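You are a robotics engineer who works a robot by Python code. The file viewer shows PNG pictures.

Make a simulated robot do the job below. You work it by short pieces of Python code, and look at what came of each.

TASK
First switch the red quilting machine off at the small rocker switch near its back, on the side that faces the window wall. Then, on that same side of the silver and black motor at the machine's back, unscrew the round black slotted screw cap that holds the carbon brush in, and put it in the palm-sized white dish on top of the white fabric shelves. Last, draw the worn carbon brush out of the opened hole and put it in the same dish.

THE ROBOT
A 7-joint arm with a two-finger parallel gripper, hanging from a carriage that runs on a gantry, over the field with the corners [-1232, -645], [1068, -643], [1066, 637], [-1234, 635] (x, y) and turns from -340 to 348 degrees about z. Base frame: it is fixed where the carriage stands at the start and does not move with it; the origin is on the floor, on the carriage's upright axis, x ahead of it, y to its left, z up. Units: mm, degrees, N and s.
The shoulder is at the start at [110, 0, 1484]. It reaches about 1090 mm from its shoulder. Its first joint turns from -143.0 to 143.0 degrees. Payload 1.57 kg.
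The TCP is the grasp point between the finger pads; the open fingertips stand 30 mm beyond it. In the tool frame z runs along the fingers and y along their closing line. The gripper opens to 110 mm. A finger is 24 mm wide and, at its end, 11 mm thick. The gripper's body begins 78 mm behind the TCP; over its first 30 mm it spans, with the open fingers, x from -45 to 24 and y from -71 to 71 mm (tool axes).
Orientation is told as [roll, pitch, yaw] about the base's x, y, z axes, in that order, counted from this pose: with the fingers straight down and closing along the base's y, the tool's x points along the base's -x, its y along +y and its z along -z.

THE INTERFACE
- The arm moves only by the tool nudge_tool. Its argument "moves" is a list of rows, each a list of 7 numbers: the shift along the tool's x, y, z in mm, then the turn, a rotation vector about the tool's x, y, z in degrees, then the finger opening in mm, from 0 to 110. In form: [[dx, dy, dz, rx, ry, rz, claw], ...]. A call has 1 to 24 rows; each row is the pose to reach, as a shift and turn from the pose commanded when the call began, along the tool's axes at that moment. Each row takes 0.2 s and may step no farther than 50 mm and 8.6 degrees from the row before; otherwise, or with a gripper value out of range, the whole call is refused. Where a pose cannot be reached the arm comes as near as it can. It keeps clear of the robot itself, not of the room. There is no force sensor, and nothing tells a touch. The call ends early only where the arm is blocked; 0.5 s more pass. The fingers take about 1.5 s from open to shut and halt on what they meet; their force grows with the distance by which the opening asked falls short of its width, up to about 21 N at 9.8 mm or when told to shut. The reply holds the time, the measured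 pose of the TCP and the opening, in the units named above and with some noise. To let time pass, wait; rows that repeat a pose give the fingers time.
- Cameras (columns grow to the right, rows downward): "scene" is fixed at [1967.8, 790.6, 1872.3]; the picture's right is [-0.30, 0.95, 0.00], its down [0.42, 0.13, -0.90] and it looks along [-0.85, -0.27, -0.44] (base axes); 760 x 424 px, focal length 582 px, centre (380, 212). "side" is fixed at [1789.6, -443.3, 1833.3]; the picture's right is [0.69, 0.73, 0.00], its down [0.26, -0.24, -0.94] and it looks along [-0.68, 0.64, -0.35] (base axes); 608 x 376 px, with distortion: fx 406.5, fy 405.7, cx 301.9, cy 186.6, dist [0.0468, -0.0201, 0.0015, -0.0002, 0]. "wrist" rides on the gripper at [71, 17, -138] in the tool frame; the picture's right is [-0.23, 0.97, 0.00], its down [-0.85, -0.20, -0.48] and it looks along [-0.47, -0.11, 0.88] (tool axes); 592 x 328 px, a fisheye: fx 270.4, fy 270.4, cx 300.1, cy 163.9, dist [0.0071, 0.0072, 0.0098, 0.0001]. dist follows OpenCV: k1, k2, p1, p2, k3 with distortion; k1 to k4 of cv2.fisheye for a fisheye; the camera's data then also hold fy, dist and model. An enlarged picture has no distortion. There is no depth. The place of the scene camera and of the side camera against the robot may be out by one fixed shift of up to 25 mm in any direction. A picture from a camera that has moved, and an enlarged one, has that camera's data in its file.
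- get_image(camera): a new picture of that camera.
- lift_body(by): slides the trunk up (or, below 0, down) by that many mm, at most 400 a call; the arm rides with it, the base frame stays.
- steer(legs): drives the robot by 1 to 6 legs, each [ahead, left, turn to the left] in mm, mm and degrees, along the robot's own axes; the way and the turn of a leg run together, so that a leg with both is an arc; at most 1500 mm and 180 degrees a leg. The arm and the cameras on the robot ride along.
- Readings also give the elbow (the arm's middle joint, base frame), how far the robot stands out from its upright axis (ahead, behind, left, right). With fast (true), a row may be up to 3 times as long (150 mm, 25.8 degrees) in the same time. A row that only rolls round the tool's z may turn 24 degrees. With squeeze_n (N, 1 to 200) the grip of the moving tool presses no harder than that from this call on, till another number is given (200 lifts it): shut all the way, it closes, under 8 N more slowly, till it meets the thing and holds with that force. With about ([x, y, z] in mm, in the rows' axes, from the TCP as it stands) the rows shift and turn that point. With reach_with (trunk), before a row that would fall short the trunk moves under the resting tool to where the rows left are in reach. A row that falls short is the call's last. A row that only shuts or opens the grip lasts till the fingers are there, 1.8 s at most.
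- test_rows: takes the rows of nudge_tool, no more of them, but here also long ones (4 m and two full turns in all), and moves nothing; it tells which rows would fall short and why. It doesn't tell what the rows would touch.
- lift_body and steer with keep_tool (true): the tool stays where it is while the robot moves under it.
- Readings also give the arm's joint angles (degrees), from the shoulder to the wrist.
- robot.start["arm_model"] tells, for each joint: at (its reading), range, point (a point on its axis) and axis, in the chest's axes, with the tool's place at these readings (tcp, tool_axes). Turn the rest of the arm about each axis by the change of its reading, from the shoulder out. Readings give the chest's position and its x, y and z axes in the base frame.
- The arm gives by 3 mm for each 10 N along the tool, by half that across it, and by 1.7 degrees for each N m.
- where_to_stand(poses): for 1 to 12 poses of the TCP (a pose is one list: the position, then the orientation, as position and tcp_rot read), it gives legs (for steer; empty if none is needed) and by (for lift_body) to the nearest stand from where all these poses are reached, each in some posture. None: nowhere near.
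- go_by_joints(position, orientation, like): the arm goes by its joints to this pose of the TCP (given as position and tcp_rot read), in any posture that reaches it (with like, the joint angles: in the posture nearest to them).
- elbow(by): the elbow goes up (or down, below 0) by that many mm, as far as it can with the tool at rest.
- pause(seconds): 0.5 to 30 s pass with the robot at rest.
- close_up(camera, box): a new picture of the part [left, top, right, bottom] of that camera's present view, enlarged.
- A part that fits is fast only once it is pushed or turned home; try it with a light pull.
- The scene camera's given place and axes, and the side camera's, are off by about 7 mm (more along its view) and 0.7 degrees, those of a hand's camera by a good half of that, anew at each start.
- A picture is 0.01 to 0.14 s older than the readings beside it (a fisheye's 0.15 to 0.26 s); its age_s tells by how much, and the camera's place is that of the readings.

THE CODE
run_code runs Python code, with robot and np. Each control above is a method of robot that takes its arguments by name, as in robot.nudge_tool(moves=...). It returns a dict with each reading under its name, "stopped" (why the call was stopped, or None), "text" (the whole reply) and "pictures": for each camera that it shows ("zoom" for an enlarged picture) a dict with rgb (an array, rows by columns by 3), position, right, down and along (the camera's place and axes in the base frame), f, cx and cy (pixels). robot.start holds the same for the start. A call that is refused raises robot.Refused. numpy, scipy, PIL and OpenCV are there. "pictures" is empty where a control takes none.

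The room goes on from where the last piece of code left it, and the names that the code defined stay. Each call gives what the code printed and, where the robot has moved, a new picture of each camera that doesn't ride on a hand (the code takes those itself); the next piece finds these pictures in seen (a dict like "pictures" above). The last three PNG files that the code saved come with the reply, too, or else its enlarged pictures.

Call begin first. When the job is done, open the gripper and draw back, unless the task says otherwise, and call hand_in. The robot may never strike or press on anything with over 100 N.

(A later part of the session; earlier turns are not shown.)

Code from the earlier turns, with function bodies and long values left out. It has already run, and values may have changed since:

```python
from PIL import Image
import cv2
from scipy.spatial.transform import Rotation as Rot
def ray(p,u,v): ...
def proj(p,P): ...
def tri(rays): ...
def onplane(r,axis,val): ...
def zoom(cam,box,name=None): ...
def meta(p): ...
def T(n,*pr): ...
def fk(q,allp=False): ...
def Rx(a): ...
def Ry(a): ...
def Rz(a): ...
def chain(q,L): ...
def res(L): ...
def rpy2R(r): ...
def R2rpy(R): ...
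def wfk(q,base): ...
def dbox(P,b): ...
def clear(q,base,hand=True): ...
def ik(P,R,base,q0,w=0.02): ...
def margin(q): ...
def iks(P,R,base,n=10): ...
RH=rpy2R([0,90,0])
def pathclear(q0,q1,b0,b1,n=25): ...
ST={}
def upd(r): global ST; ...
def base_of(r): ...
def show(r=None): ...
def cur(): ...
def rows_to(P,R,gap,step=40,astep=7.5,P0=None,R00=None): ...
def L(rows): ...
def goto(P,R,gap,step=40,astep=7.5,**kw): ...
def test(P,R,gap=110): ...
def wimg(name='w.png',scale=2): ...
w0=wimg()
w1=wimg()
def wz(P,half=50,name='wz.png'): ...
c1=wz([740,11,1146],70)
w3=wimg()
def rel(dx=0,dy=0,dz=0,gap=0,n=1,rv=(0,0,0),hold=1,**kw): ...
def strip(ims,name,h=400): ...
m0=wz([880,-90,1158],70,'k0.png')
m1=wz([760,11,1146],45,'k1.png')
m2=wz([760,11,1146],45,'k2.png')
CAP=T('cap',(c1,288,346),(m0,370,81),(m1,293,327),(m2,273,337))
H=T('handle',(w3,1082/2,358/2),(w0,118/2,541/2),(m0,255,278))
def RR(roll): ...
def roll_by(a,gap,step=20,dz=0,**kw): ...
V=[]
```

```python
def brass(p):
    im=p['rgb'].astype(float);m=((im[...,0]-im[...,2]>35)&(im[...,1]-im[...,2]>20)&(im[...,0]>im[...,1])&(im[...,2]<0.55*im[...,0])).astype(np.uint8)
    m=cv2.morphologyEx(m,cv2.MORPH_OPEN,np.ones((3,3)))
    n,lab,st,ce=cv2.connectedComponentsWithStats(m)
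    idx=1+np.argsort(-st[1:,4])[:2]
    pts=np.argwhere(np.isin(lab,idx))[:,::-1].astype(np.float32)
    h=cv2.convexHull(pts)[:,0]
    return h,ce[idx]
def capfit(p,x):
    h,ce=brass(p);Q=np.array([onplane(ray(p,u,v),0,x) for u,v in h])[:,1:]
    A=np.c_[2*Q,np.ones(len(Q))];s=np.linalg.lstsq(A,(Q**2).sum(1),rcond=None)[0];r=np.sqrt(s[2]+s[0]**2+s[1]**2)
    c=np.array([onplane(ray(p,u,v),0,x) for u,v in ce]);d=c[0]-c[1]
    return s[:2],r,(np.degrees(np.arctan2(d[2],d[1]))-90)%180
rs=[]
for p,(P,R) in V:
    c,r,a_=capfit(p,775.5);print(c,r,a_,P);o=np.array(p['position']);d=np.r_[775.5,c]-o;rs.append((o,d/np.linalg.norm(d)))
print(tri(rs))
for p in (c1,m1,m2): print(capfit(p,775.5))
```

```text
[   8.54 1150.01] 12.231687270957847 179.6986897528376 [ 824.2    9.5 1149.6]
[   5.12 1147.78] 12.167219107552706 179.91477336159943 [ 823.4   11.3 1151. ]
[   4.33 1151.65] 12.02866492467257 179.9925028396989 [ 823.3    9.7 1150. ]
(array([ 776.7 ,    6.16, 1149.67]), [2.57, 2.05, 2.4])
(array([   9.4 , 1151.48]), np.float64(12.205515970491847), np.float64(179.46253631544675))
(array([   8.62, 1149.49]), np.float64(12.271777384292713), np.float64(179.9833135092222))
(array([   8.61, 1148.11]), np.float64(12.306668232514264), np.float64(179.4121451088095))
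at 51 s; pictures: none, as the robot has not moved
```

```python
CY,CZ=6.2,1150.5
def avgpose(n=3):
    Ps=[];Rs=[]
    for k in range(n):
        upd(robot.pause(seconds=.5));P,R=cur();Ps.append(P);Rs.append(R)
    return np.mean(Ps,0),Rot.from_matrix(np.array(Rs)).mean().as_matrix()
def fine(P,R,gap,it=3,tol=0.7,step=10):
    for k in range(it):
        p0,r0=avgpose(2)
        e=np.array(P)-p0;ea=Rot.from_matrix(r0.T@R).magnitude()*57.3
        if np.linalg.norm(e)<tol and ea<0.4: break
        rows=rows_to(P,R,gap,step,5,p0,r0)
        upd(robot.nudge_tool(moves=L(rows+[rows[-1]])))
        if ST['stopped']: print(ST['text']);break
    show()
fine([815,CY,CZ],RR(180),55)
rel(dz=37,gap=55,n=4)
fine([777.5,CY,CZ],RR(180),55,it=2)
k1=wz(CAP,70,'k1.png');g1=zoom('side',[130,235,240,315],'s1.png');g2=zoom('scene',[170,180,290,270],'s2.png')
```

```text
t 56.3 pos [815.2, 8.6, 1148.8] rot [-95.2, -89.7, -85.1] gap 55.0 q [85.6, 8.5, 1.9, 23.8, -89.1, -31.7, 59.2] chest [1001.2, 478.8, 1395.2] stopped None
t 57.5 pos [777.3, 5.7, 1149.1] rot [-100.0, -89.7, -80.3] gap 55.0 q [91.2, 8.7, 1.2, 23.6, -87.7, -30.1, 59.4] chest [1001.3, 478.2, 1397.3] stopped None
t 60.7 pos [777.7, 5.8, 1150.1] rot [-26.3, -90.0, -153.9] gap 55.0 q [91.2, 8.7, 1.3, 23.6, -87.3, -30.0, 59.3] chest [1001.2, 478.3, 1397.3] stopped None
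at 61 s; pictures: scene, side, k1.png, s1.png, s2.png
```

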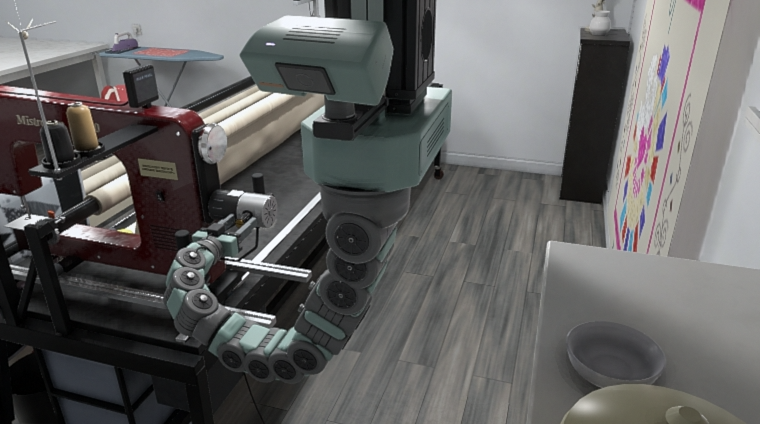

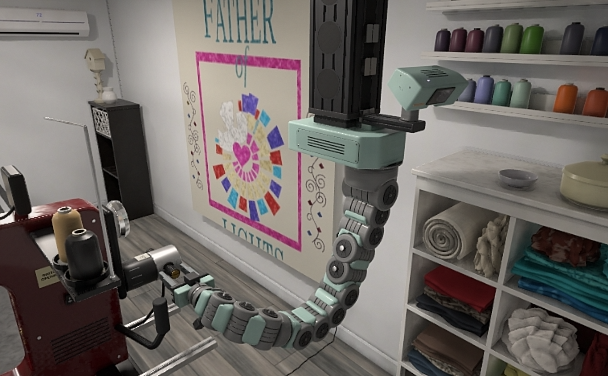

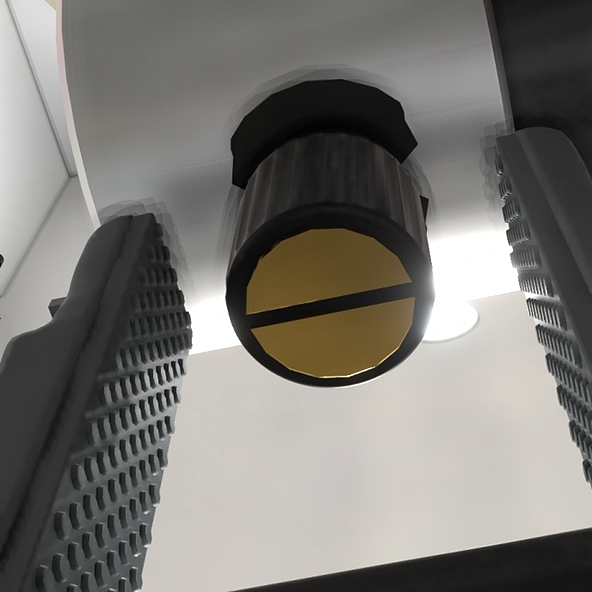

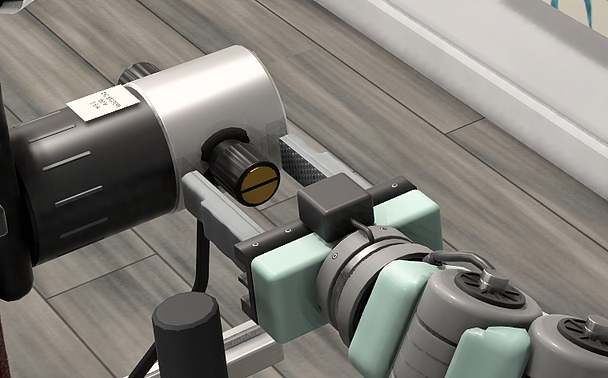

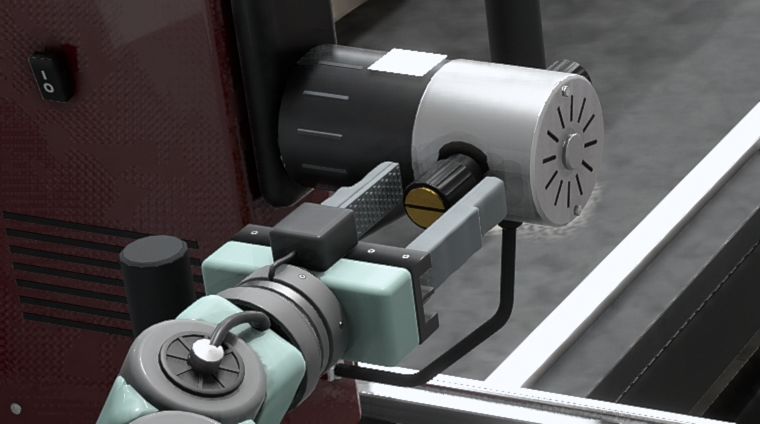

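```python
print(capfit(k1,775.5))
def grip(g,hold=2,**kw):
    upd(robot.nudge_tool(moves=[[0,0,0,0,0,0,g]]*hold,**kw));show()
grip(0,3)
ka=wz(CAP,70,None);print(capfit(ka,775.5))
roll_by(-60,0,step=7.5,dz=-0.3)
kb=wz(CAP,70,None);print(capfit(kb,775.5))
strip([ka,kb],'k1.png',592)
g1=zoom('side',[140,245,210,295],'s1.png')
```

```text
(array([   5.13, 1151.14]), np.float64(11.94534387665854), np.float64(177.19512099912635))
t 62.3 pos [777.6, 6.3, 1150.3] rot [-45.8, -90.0, -134.3] gap 30.1 q [91.2, 8.7, 1.3, 23.6, -87.3, -30.0, 59.3] chest [1001.3, 478.3, 1397.3] stopped None
(array([   4.6 , 1151.45]), np.float64(11.992791080691353), np.float64(179.32683856187066))
t 64.3 pos [777.8, 5.8, 1150.0] rot [-90.1, -29.9, -90.1] gap 30.1 q [89.4, 8.6, 3.3, 23.7, -84.4, -30.6, -0.7] chest [1000.4, 479.1, 1394.8] stopped None
(array([   3.04, 1148.98]), np.float64(12.098623833061021), np.float64(60.00604203881241))
at 64 s; pictures: scene, side, k1.png, s1.png
```

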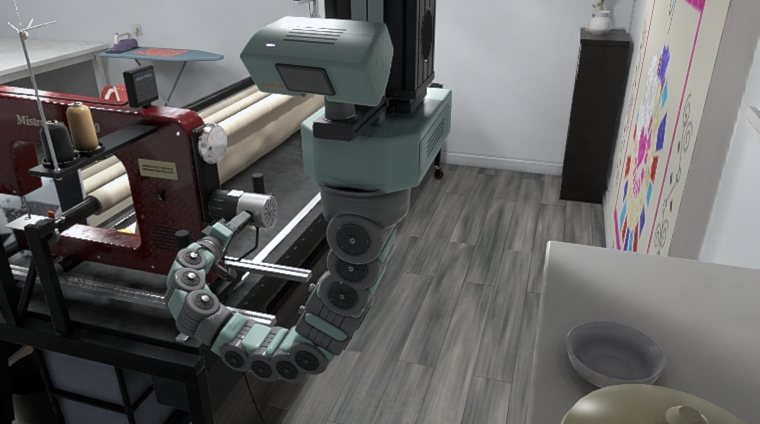

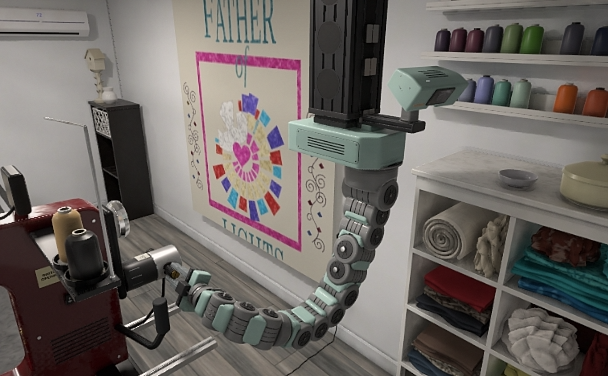

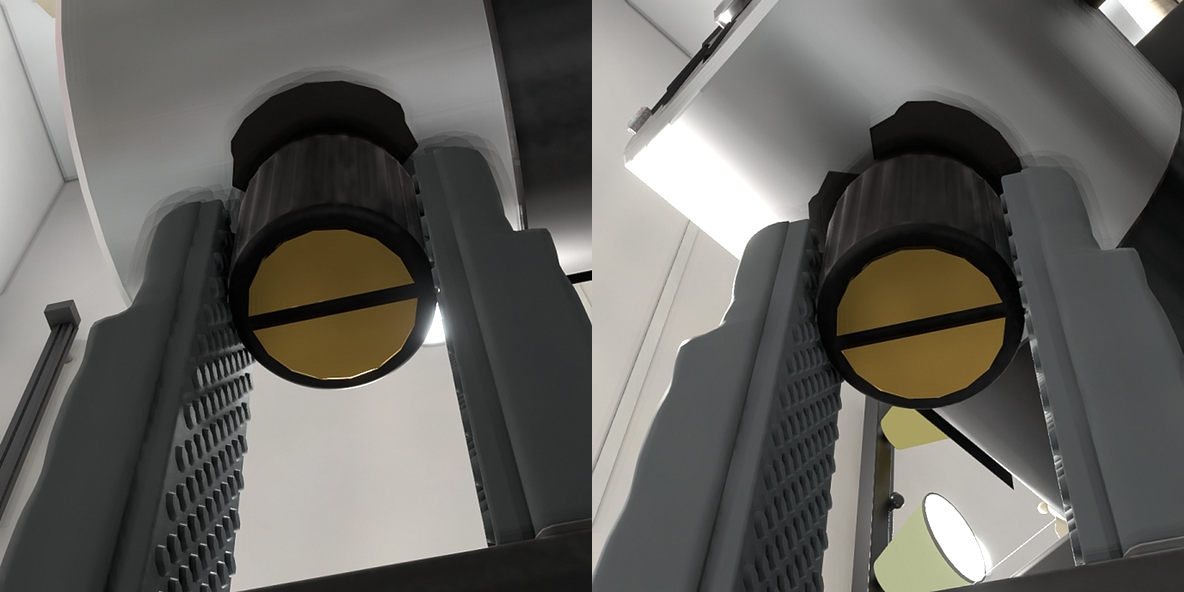

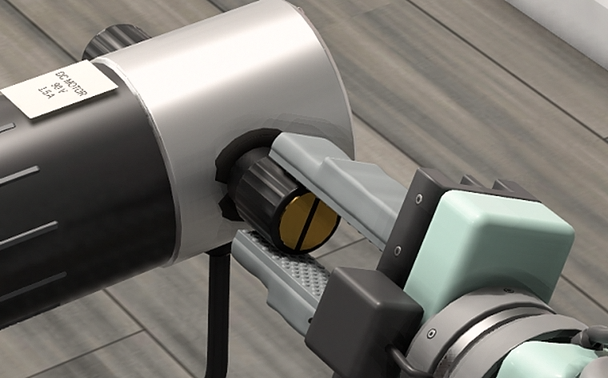

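```python
A=[];B=[]
for k in range(2):
    roll_by(-75,0,step=7.5,dz=-0.5)
    kb=wz(CAP,70,None);print(capfit(kb,776.5));A.append(kb);B.append(zoom('side',[140,245,210,295]))
strip(A,'k1.png',592);strip(B,'s1.png',378)
```

```text
t 66.6 pos [776.9, 6.7, 1149.6] rot [-90.2, 45.2, -89.9] gap 30.1 q [89.2, 8.5, 3.4, 23.8, -84.0, -30.6, -75.9] chest [1000.2, 479.2, 1394.6] stopped None
(array([   7.77, 1149.06]), np.float64(12.032312798129112), np.float64(135.2847199692451))
t 68.9 pos [778.6, 9.0, 1149.7] rot [90.1, 59.7, 90.2] gap 30.1 q [86.9, 8.3, 5.8, 23.8, -80.5, -31.4, -150.4] chest [1000.4, 480.3, 1396.5] stopped None
(array([   9.32, 1150.5 ]), np.float64(12.11663651986265), np.float64(29.639670265429274))
at 69 s; pictures: scene, side, k1.png, s1.png
```

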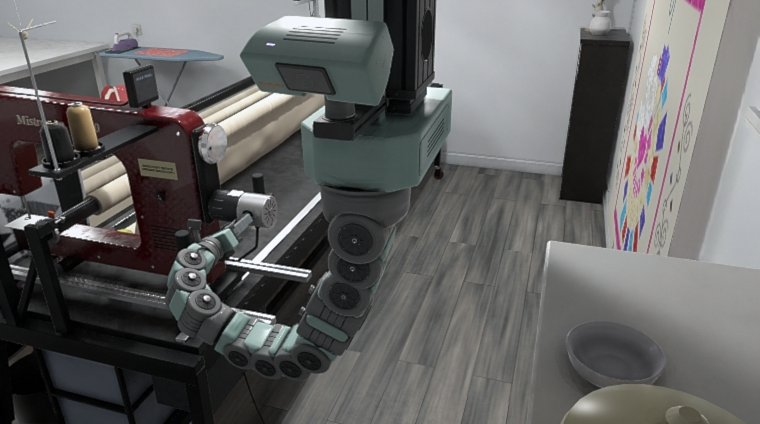

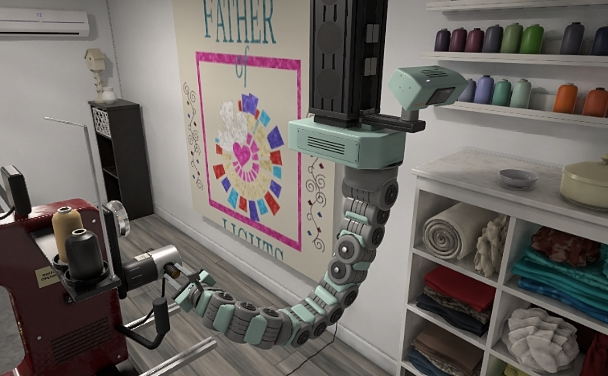

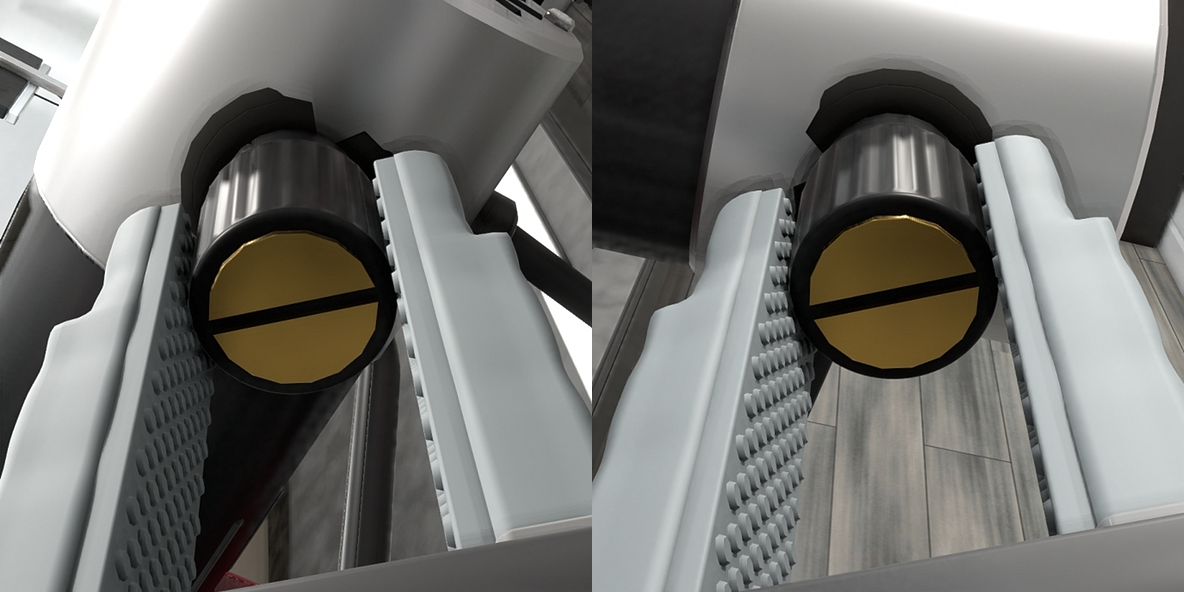

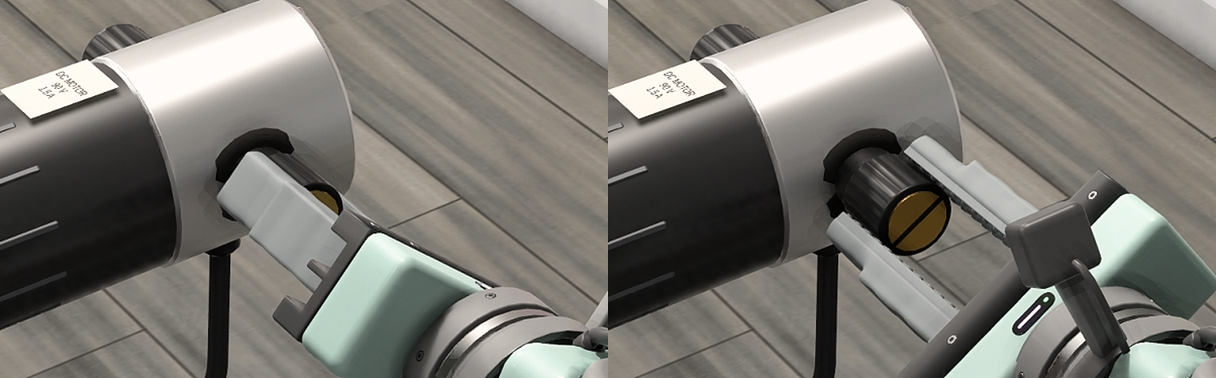

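```python
SB=[150,250,200,285]
def sidecap():
    p=zoom('side',SB);h,ce=brass(p)
    if len(h)>=5: c=cv2.fitEllipse(h)[0]
    else: c=h.mean(0)
    return p,np.array(c),onplane(ray(p,*c),1,11.5)
def pulltest(d=3):
    p0,c0,x0=sidecap();rel(dz=-d,n=2,hold=2);p1,c1_,x1=sidecap();print('cap side',c0,c1_,x0,x1)
    strip([p0,p1],'s1.png',378)
pulltest(3)
```

```text
t 69.7 pos [778.7, 9.0, 1149.7] rot [90.1, 59.7, 90.2] gap 30.1 q [86.8, 8.3, 5.8, 23.8, -80.4, -31.5, -150.5] chest [1000.0, 480.2, 1396.5] stopped None
cap side [311.59 260.35] [311.42 260.34] [ 752.45   11.5  1145.41] [ 752.34   11.5  1145.36]
at 70 s; pictures: scene, side, s1.png
```

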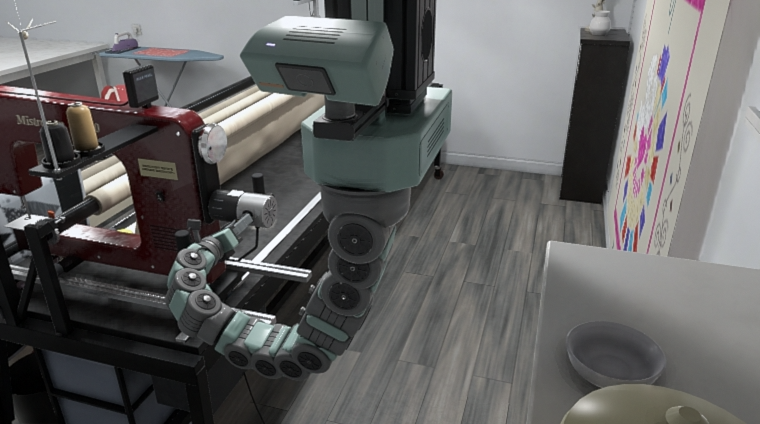

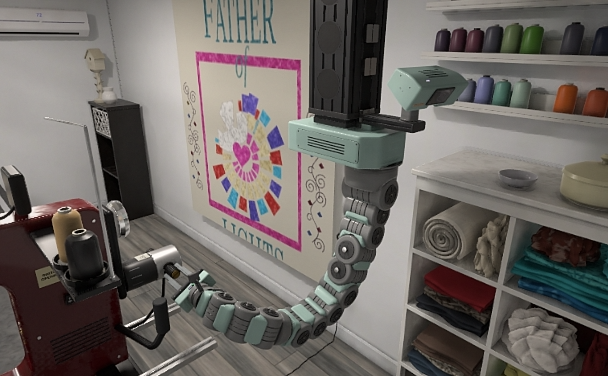

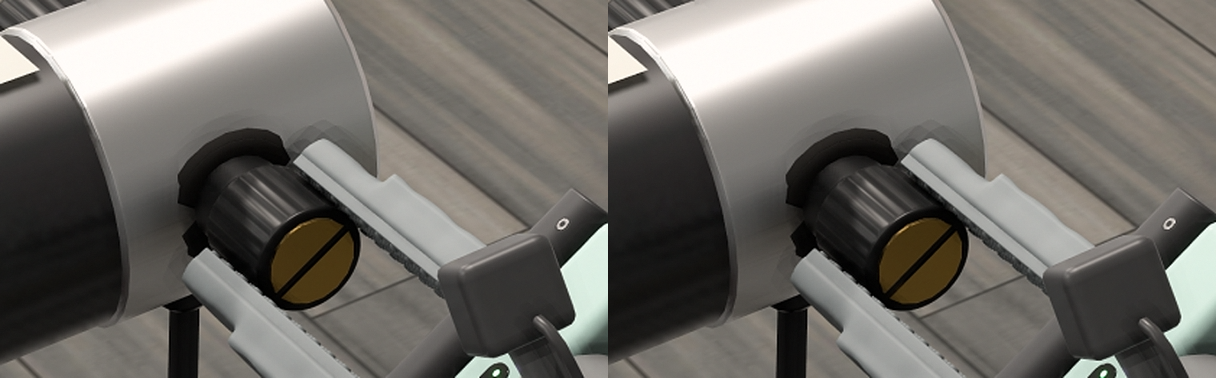

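```python
rel(dz=3,n=2);grip(50,3)
roll_by(210,50,step=15)
fine([778.5,CY+0.5,CZ-0.3],RR(180),50,it=2)
ka=wz(CAP,70,'k1.png');print(capfit(ka,776.5));p0,c0,x0=sidecap();print(c0,x0);Image.fromarray(p0['rgb']).save('s1.png')
```

```text
t 70.4 pos [778.6, 9.0, 1149.7] rot [90.1, 59.7, 90.2] gap 30.1 q [86.8, 8.3, 5.9, 23.8, -80.3, -31.5, -150.5] chest [1000.4, 480.2, 1396.5] stopped None
t 71.8 pos [778.4, 6.1, 1152.0] rot [89.8, 60.2, 89.9] gap 50.2 q [86.8, 8.4, 5.8, 23.8, -80.3, -31.5, -150.2] chest [1000.4, 480.0, 1396.5] stopped None
t 75.4 pos [778.6, 6.3, 1151.9] rot [147.4, -89.7, 32.6] gap 50.2 q [90.3, 8.6, 2.1, 23.7, -86.3, -30.2, 59.7] chest [1001.6, 480.0, 1395.1] stopped None
t 78.4 pos [778.6, 6.3, 1150.7] rot [-13.4, -89.8, -166.7] gap 50.2 q [90.3, 8.6, 2.0, 23.8, -86.1, -30.3, 58.9] chest [1001.7, 480.1, 1395.1] stopped None
(array([   5.76, 1153.88]), np.float64(12.064019793119614), np.float64(25.48523060454596))
[311.78 260.38] [ 752.58   11.5  1145.45]
at 78 s; pictures: scene, side, k1.png, s1.png
```

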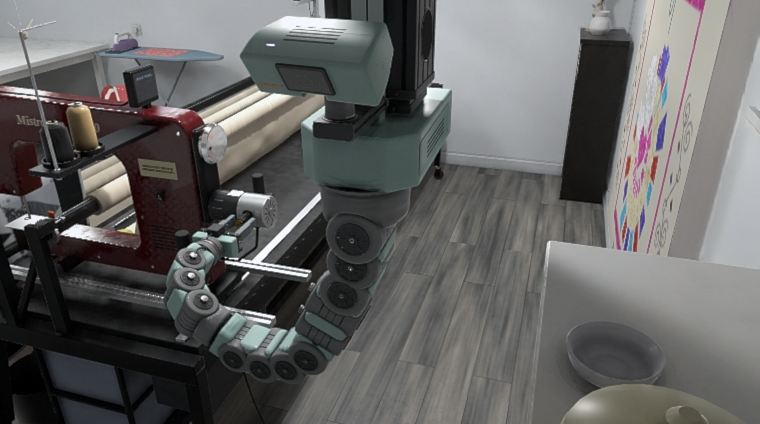

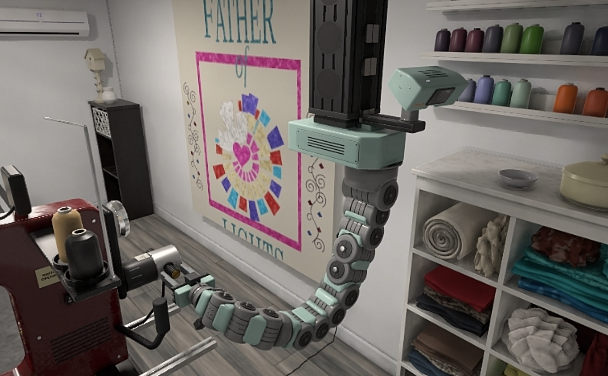

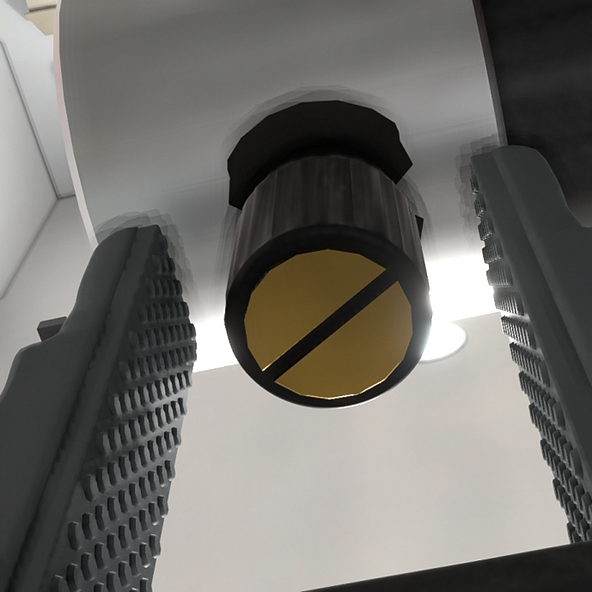

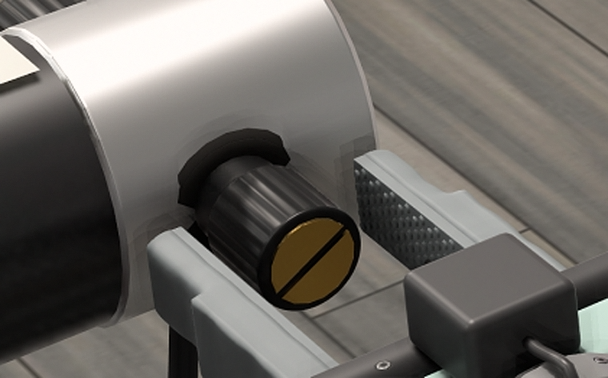

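```python
def stroke():
    grip(0,3)
    A=[];B=[]
    for k in range(3):
        roll_by(-70,0,step=7.5,dz=-0.7)
        kb=wz(CAP,70,None);print(capfit(kb,cur()[0][0]-1.5));A.append(kb);p0,c0,x0=sidecap();print('side',c0,x0);B.append(p0)
        if ST['stopped']: break
    strip(A,'k1.png',500);strip(B,'s2.png',330)
stroke()
pulltest(3)
```

```text
t 79.8 pos [778.6, 6.2, 1150.5] rot [-29.6, -89.8, -150.4] gap 30.1 q [90.2, 8.6, 2.1, 23.8, -86.1, -30.4, 58.9] chest [1001.6, 480.1, 1395.1] stopped None
t 82.2 pos [778.9, 6.0, 1150.3] rot [-90.2, -19.8, -90.3] gap 30.1 q [89.2, 8.6, 3.1, 23.7, -84.9, -30.7, -10.7] chest [1001.4, 480.1, 1395.1] stopped None
(array([   5.7 , 1149.16]), np.float64(12.05183830877485), np.float64(100.19180327801512))
side [307.42 267.34] [ 749.1    11.5  1141.53]
t 84.6 pos [779.4, 5.9, 1149.4] rot [-90.3, 49.8, -90.5] gap 30.1 q [87.9, 8.5, 4.4, 23.6, -83.1, -31.1, -80.1] chest [1001.4, 480.2, 1394.9] stopped None
(array([   7.54, 1147.97]), np.float64(12.049499646302383), np.float64(169.60410957008708))
side [332.74 233.03] [ 768.53   11.5  1161.8 ]
t 86.9 pos [779.7, 6.3, 1149.4] rot [90.1, 59.9, 90.1] gap 30.1 q [86.9, 8.3, 5.4, 23.8, -81.2, -31.4, -150.5] chest [1001.3, 480.1, 1395.2] stopped None
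(array([   8.26, 1150.43]), np.float64(12.116580139513129), np.float64(59.48060230443204))
side [313.11 261.65] [ 753.35   11.5  1145.4 ]
t 87.7 pos [779.7, 6.3, 1149.4] rot [90.1, 59.8, 90.1] gap 30.1 q [86.8, 8.4, 5.4, 23.8, -81.2, -31.5, -150.6] chest [999.6, 479.8, 1395.6] stopped None
cap side [313.18 261.65] [313.08 261.65] [ 753.39   11.5  1145.42] [ 753.33   11.5  1145.39]
at 88 s; pictures: scene, side, k1.png, s2.png, s1.png
```

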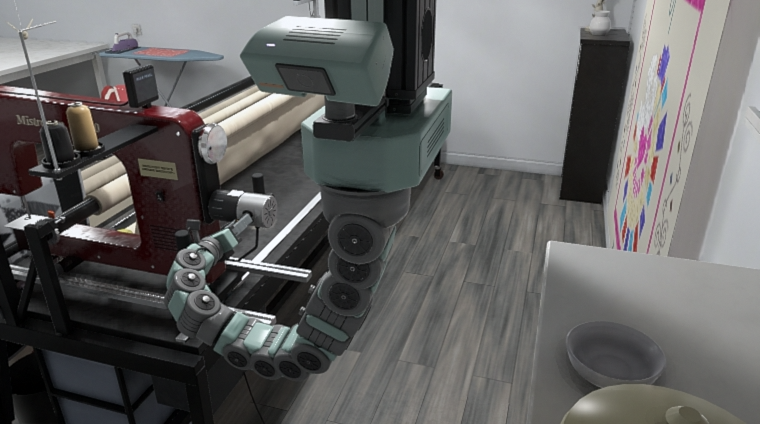

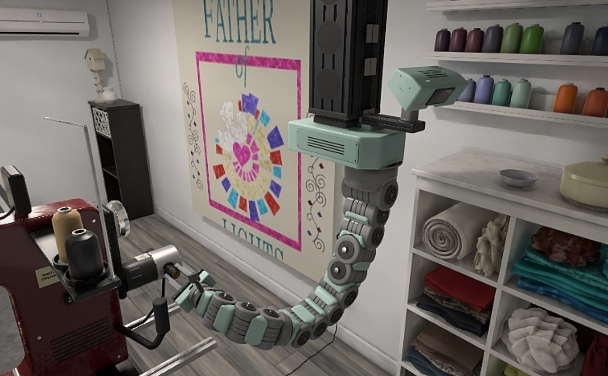

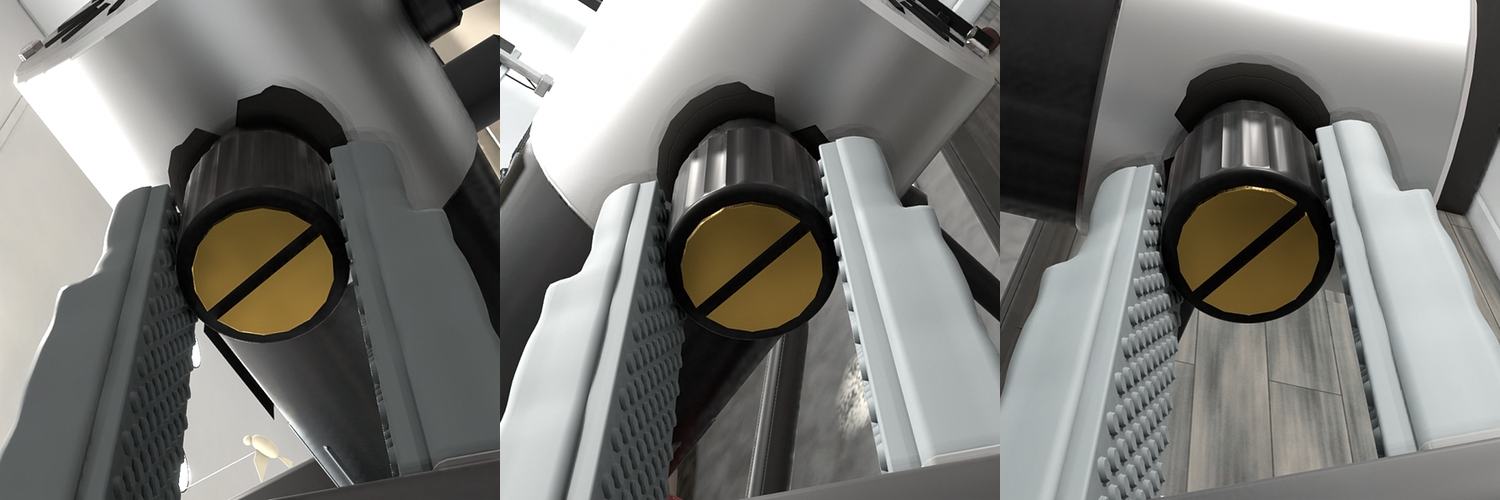

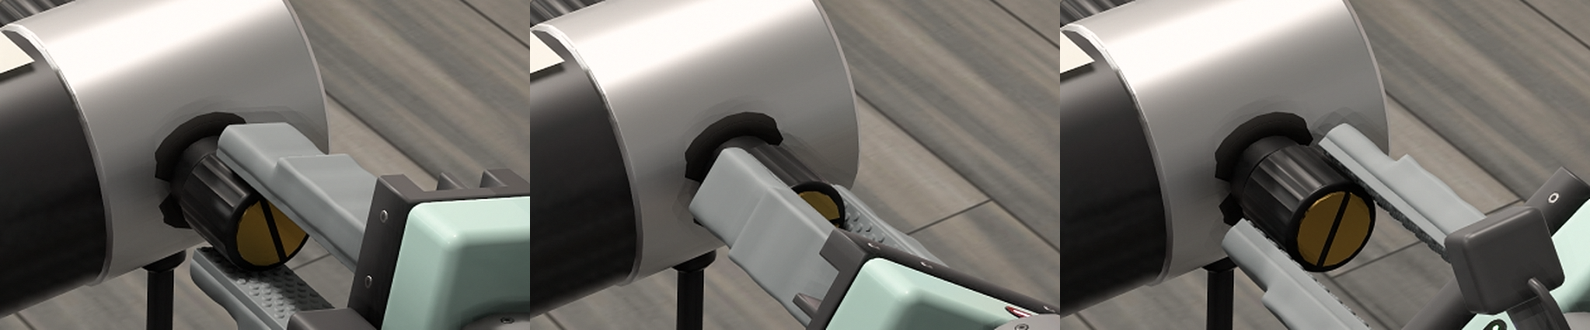

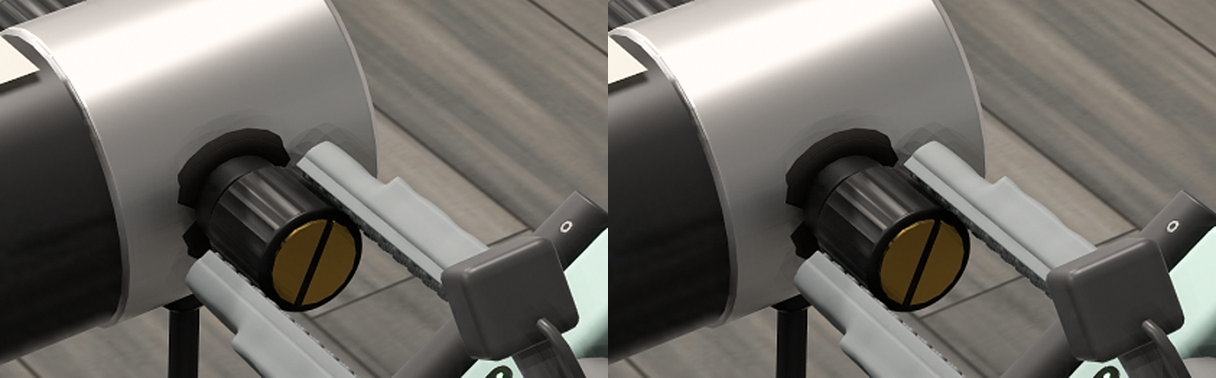

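```python
pulltest(2)
```

```text
t 88.6 pos [779.7, 6.3, 1149.4] rot [90.0, 59.8, 90.0] gap 30.1 q [86.8, 8.4, 5.4, 23.8, -81.2, -31.5, -150.6] chest [999.4, 479.8, 1395.6] stopped None
cap side [313.16 261.57] [313.19 261.59] [ 753.39   11.5  1145.44] [ 753.41   11.5  1145.45]
at 89 s; pictures: scene, side, s1.png
```

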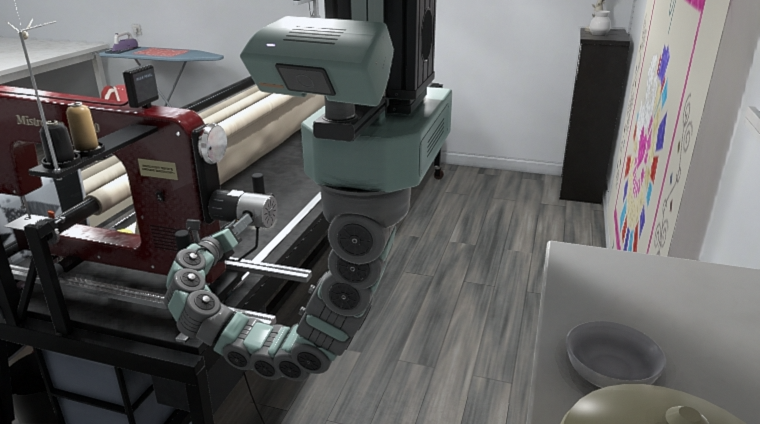

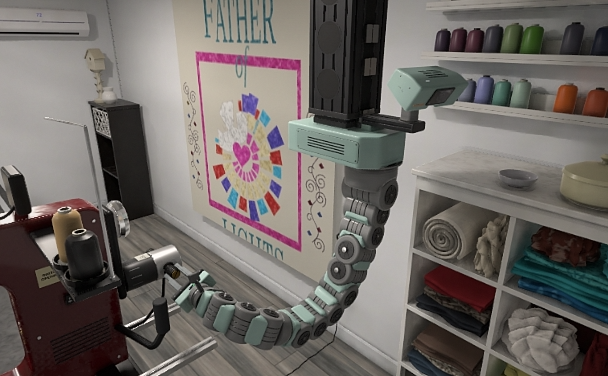

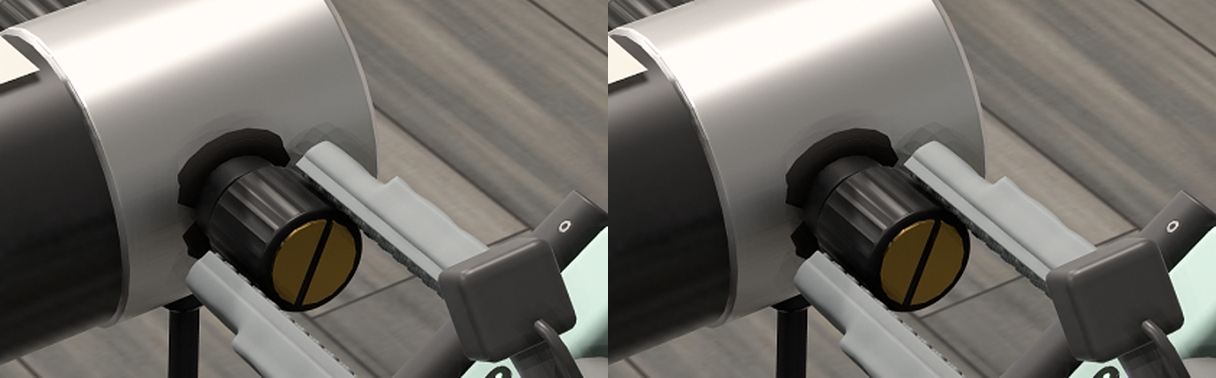

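```python
def regrip(back,x):
    rel(dz=back,n=2);grip(50,3)
    p0,c0,x0=sidecap();print('after release',c0,x0)
    roll_by(210,50,step=15)
    fine([x,CY,CZ-0.5],RR(180),50,it=2)
    p0,c0,x0=sidecap();print('after roll back',c0,x0)
regrip(6,779)
stroke()
pulltest(3.5)
```

```text
t 89.4 pos [779.7, 6.2, 1149.4] rot [89.9, 59.6, 89.8] gap 30.1 q [86.8, 8.4, 5.6, 23.8, -80.9, -31.5, -150.7] chest [1000.8, 479.2, 1397.0] stopped None
t 90.8 pos [781.4, 7.8, 1150.4] rot [89.6, 60.0, 89.7] gap 50.0 q [86.7, 8.4, 5.5, 23.8, -81.0, -31.6, -150.6] chest [1000.7, 479.1, 1397.0] stopped None
after release [313.03 261.62] [ 753.3    11.5  1145.39]
t 94.3 pos [781.3, 5.4, 1150.4] rot [-73.5, -89.9, -106.8] gap 50.0 q [90.4, 8.7, 1.6, 23.6, -87.2, -30.3, 59.1] chest [1000.6, 479.0, 1395.7] stopped None
t 97.2 pos [779.2, 5.4, 1147.9] rot [-84.5, -89.8, -95.2] gap 50.0 q [90.8, 8.5, 1.6, 23.8, -86.7, -30.0, 59.2] chest [1000.7, 479.1, 1395.7] stopped None
after roll back [313.12 261.64] [ 753.36   11.5  1145.4 ]
t 98.6 pos [778.9, 6.0, 1148.6] rot [-99.5, -89.9, -80.4] gap 30.0 q [90.8, 8.5, 1.6, 23.8, -86.8, -30.0, 59.2] chest [1000.7, 479.1, 1395.7] stopped None
t 101.0 pos [778.5, 7.5, 1148.8] rot [-89.9, -20.2, -90.1] gap 30.0 q [89.4, 8.5, 3.0, 23.9, -84.6, -30.6, -10.8] chest [1000.6, 479.2, 1395.7] stopped None
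(array([   3.48, 1148.98]), np.float64(12.124252664781897), np.float64(130.23451242265227))
side [311.27 265.24] [ 751.83   11.5  1143.51]
t 103.3 pos [779.9, 6.9, 1151.1] rot [-90.6, 49.9, -90.5] gap 30.0 q [88.4, 8.4, 3.9, 23.8, -83.8, -30.9, -80.5] chest [1001.1, 478.9, 1395.7] stopped None
(array([   7.55, 1149.  ]), np.float64(12.02404797599395), np.float64(20.609328757241272))
side [340.21 237.32] [ 773.     11.5  1162.48]
t 105.6 pos [779.8, 6.1, 1149.5] rot [90.9, 59.9, 91.0] gap 30.0 q [85.9, 8.2, 6.4, 23.7, -80.1, -31.7, -149.7] chest [999.9, 478.6, 1396.0] stopped None
(array([   9.52, 1147.26]), np.float64(12.242438901175825), np.float64(90.61311010713973))
side [319.53 271.44] [ 756.77   11.5  1143.79]
t 106.5 pos [783.2, 6.7, 1149.3] rot [90.9, 59.9, 91.0] gap 30.0 q [85.5, 8.2, 6.4, 23.8, -80.2, -31.8, -149.8] chest [999.8, 478.5, 1396.0] stopped None
cap side [319.57 271.44] [323.61 275.43] [ 756.79   11.5  1143.8 ] [ 759.12   11.5  1143.59]
at 107 s; pictures: scene, side, k1.png, s2.png, s1.png
```

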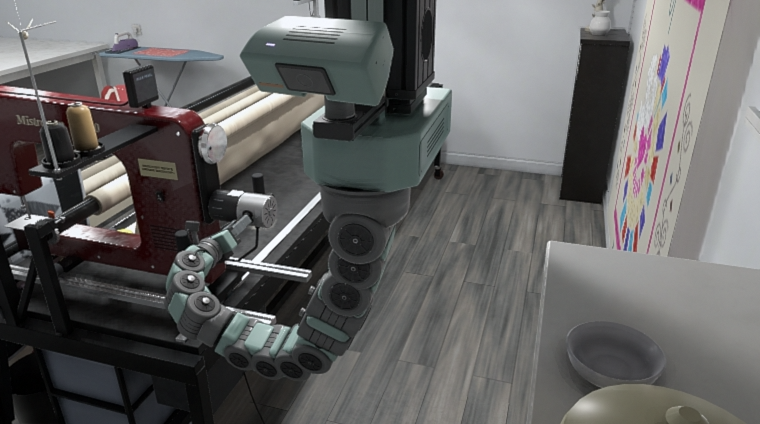

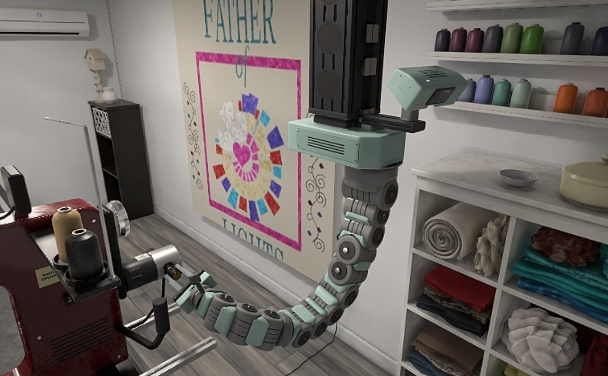

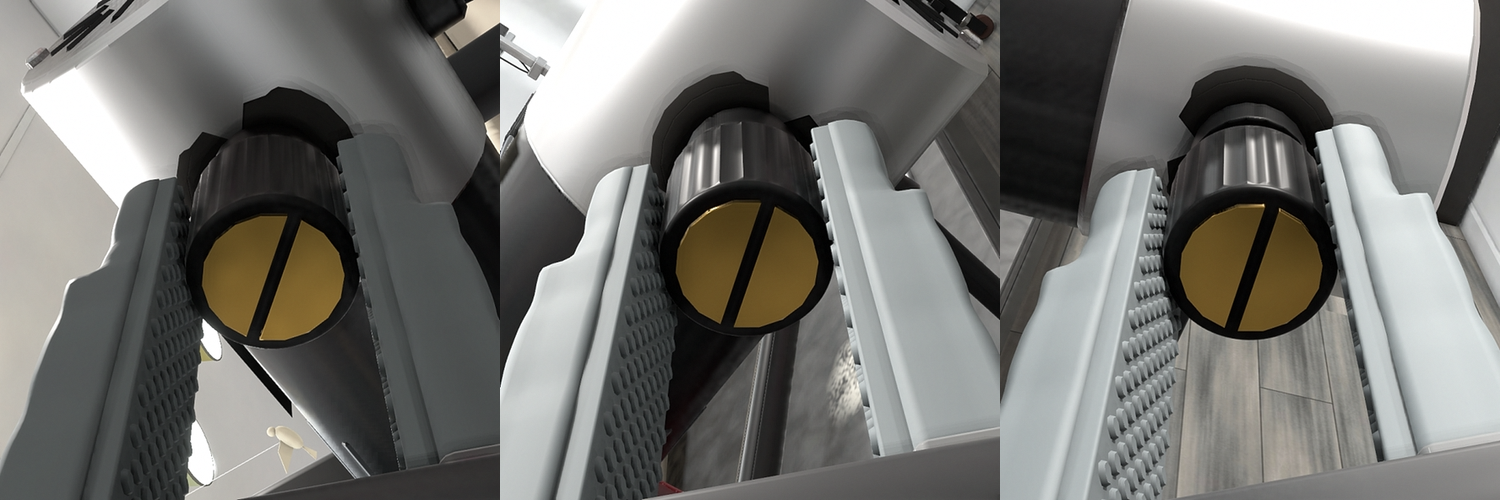

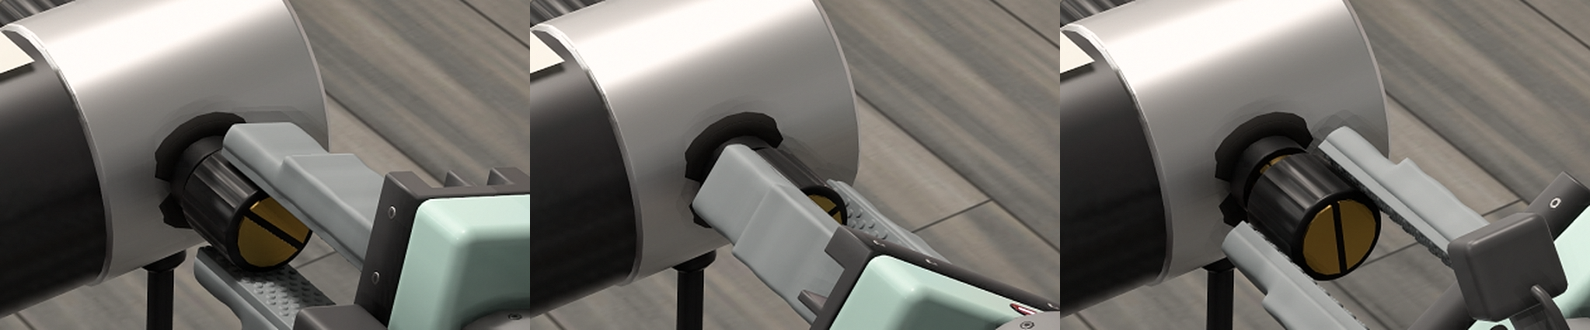

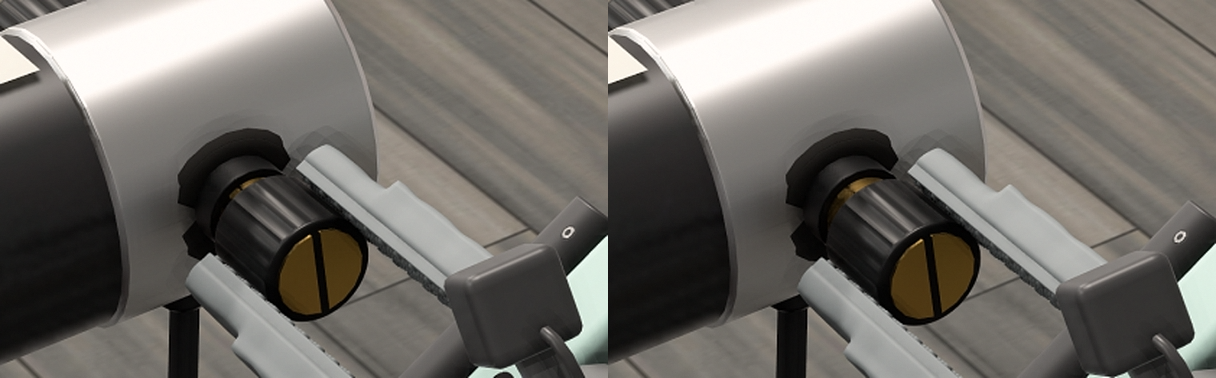

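```python
def relb(d,gap,step=3,hold=1,**kw):
    P,R=cur();t=R.T@np.array(d,float);n=int(max(1,np.ceil(np.linalg.norm(t)/step)))
    rel(*t,gap=gap,n=n,hold=hold,**kw)
B=[];SB=[150,250,205,290]
for d in ([6,0,1.2],[10,0,0],[12,0,0]):
    relb(d,0,step=2);p0,c0,x0=sidecap();print(c0,x0);B.append(p0)
strip(B,'s1.png',378)
g2=zoom('scene',[205,185,285,245],'s2.png')
```

```text
t 107.6 pos [791.0, 6.3, 1149.2] rot [90.7, 59.9, 90.6] gap 30.0 q [84.6, 8.2, 6.4, 23.8, -80.5, -32.1, -149.9] chest [1000.0, 478.7, 1396.0] stopped None
[306.46 249.85] [ 764.84   11.5  1143.01]
t 109.1 pos [799.7, 6.4, 1148.8] rot [90.6, 60.0, 90.7] gap 30.0 q [83.2, 8.2, 6.5, 23.8, -81.0, -32.5, -150.0] chest [1000.0, 478.6, 1396.0] stopped None
[322.62 260.72] [ 775.79   11.5  1144.17]
t 110.6 pos [812.3, 6.3, 1150.1] rot [90.6, 60.0, 90.7] gap 30.0 q [82.7, 8.2, 5.4, 23.8, -83.5, -32.6, -150.1] chest [1000.0, 478.7, 1396.4] stopped None
[277.66 234.79] [ 744.54   11.5  1139.08]
at 111 s; pictures: scene, side, s1.png, s2.png
```

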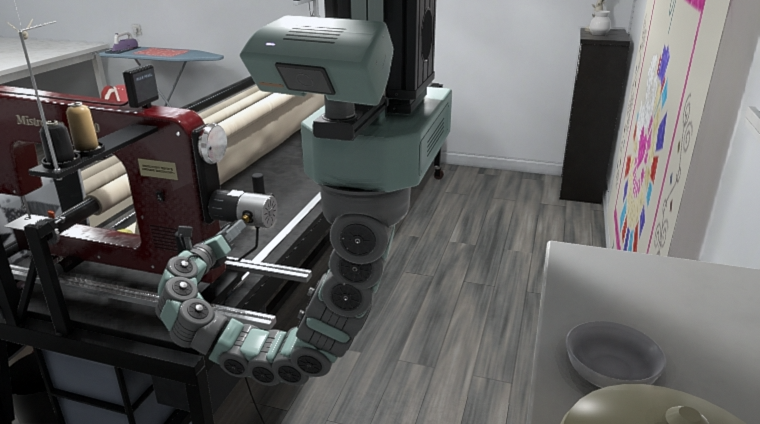

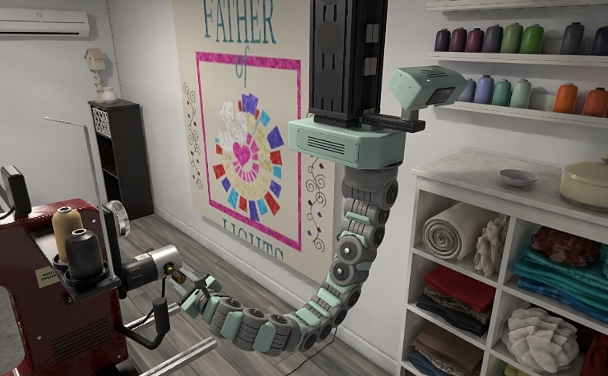

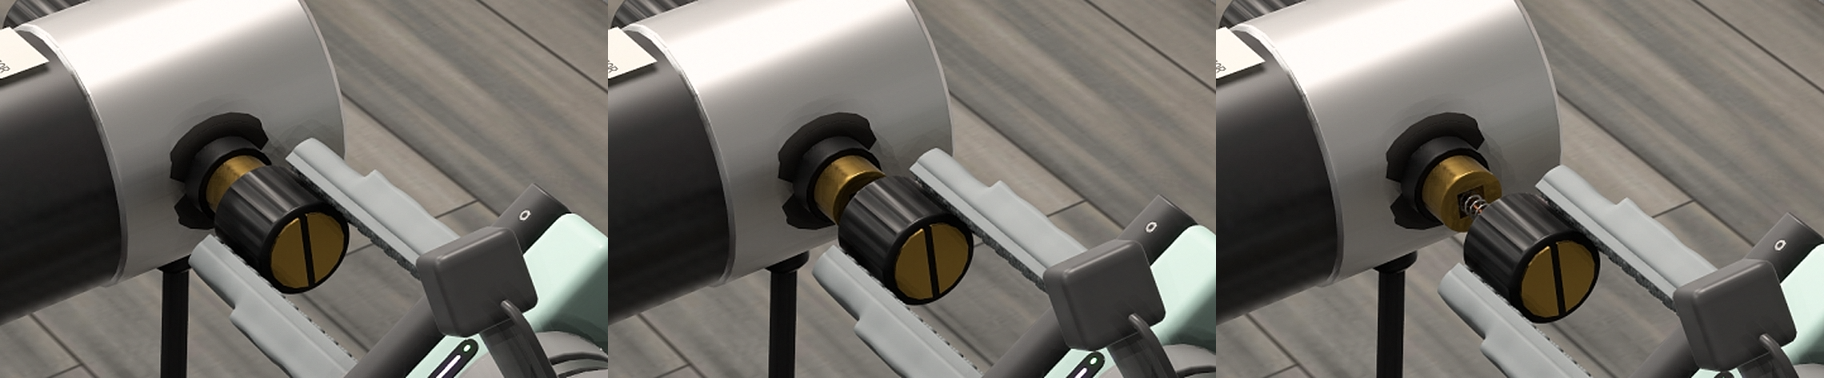

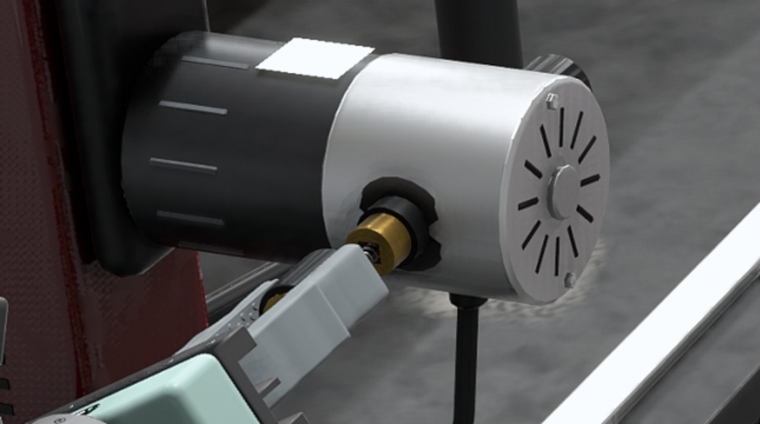

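```python
B=[]
for d in ([15,0,0],[25,0,0]):
    relb(d,0,step=4);B.append(zoom('side',SB))
strip(B,'s1.png',378)
g2=zoom('scene',[225,200,265,230],'s2.png')
kc=wz([800,6,1150],70,'k1.png')
```

```text
t 111.9 pos [828.2, 6.5, 1149.7] rot [90.6, 60.0, 90.7] gap 30.0 q [80.6, 8.2, 5.5, 23.9, -84.4, -33.2, -150.3] chest [1000.0, 478.6, 1396.4] stopped None
t 113.8 pos [852.3, 6.0, 1150.1] rot [90.6, 60.0, 90.7] gap 30.0 q [77.2, 8.2, 5.6, 23.7, -85.7, -34.2, -150.2] chest [999.9, 478.7, 1396.4] stopped None
at 114 s; pictures: scene, side, s1.png, s2.png, k1.png
```

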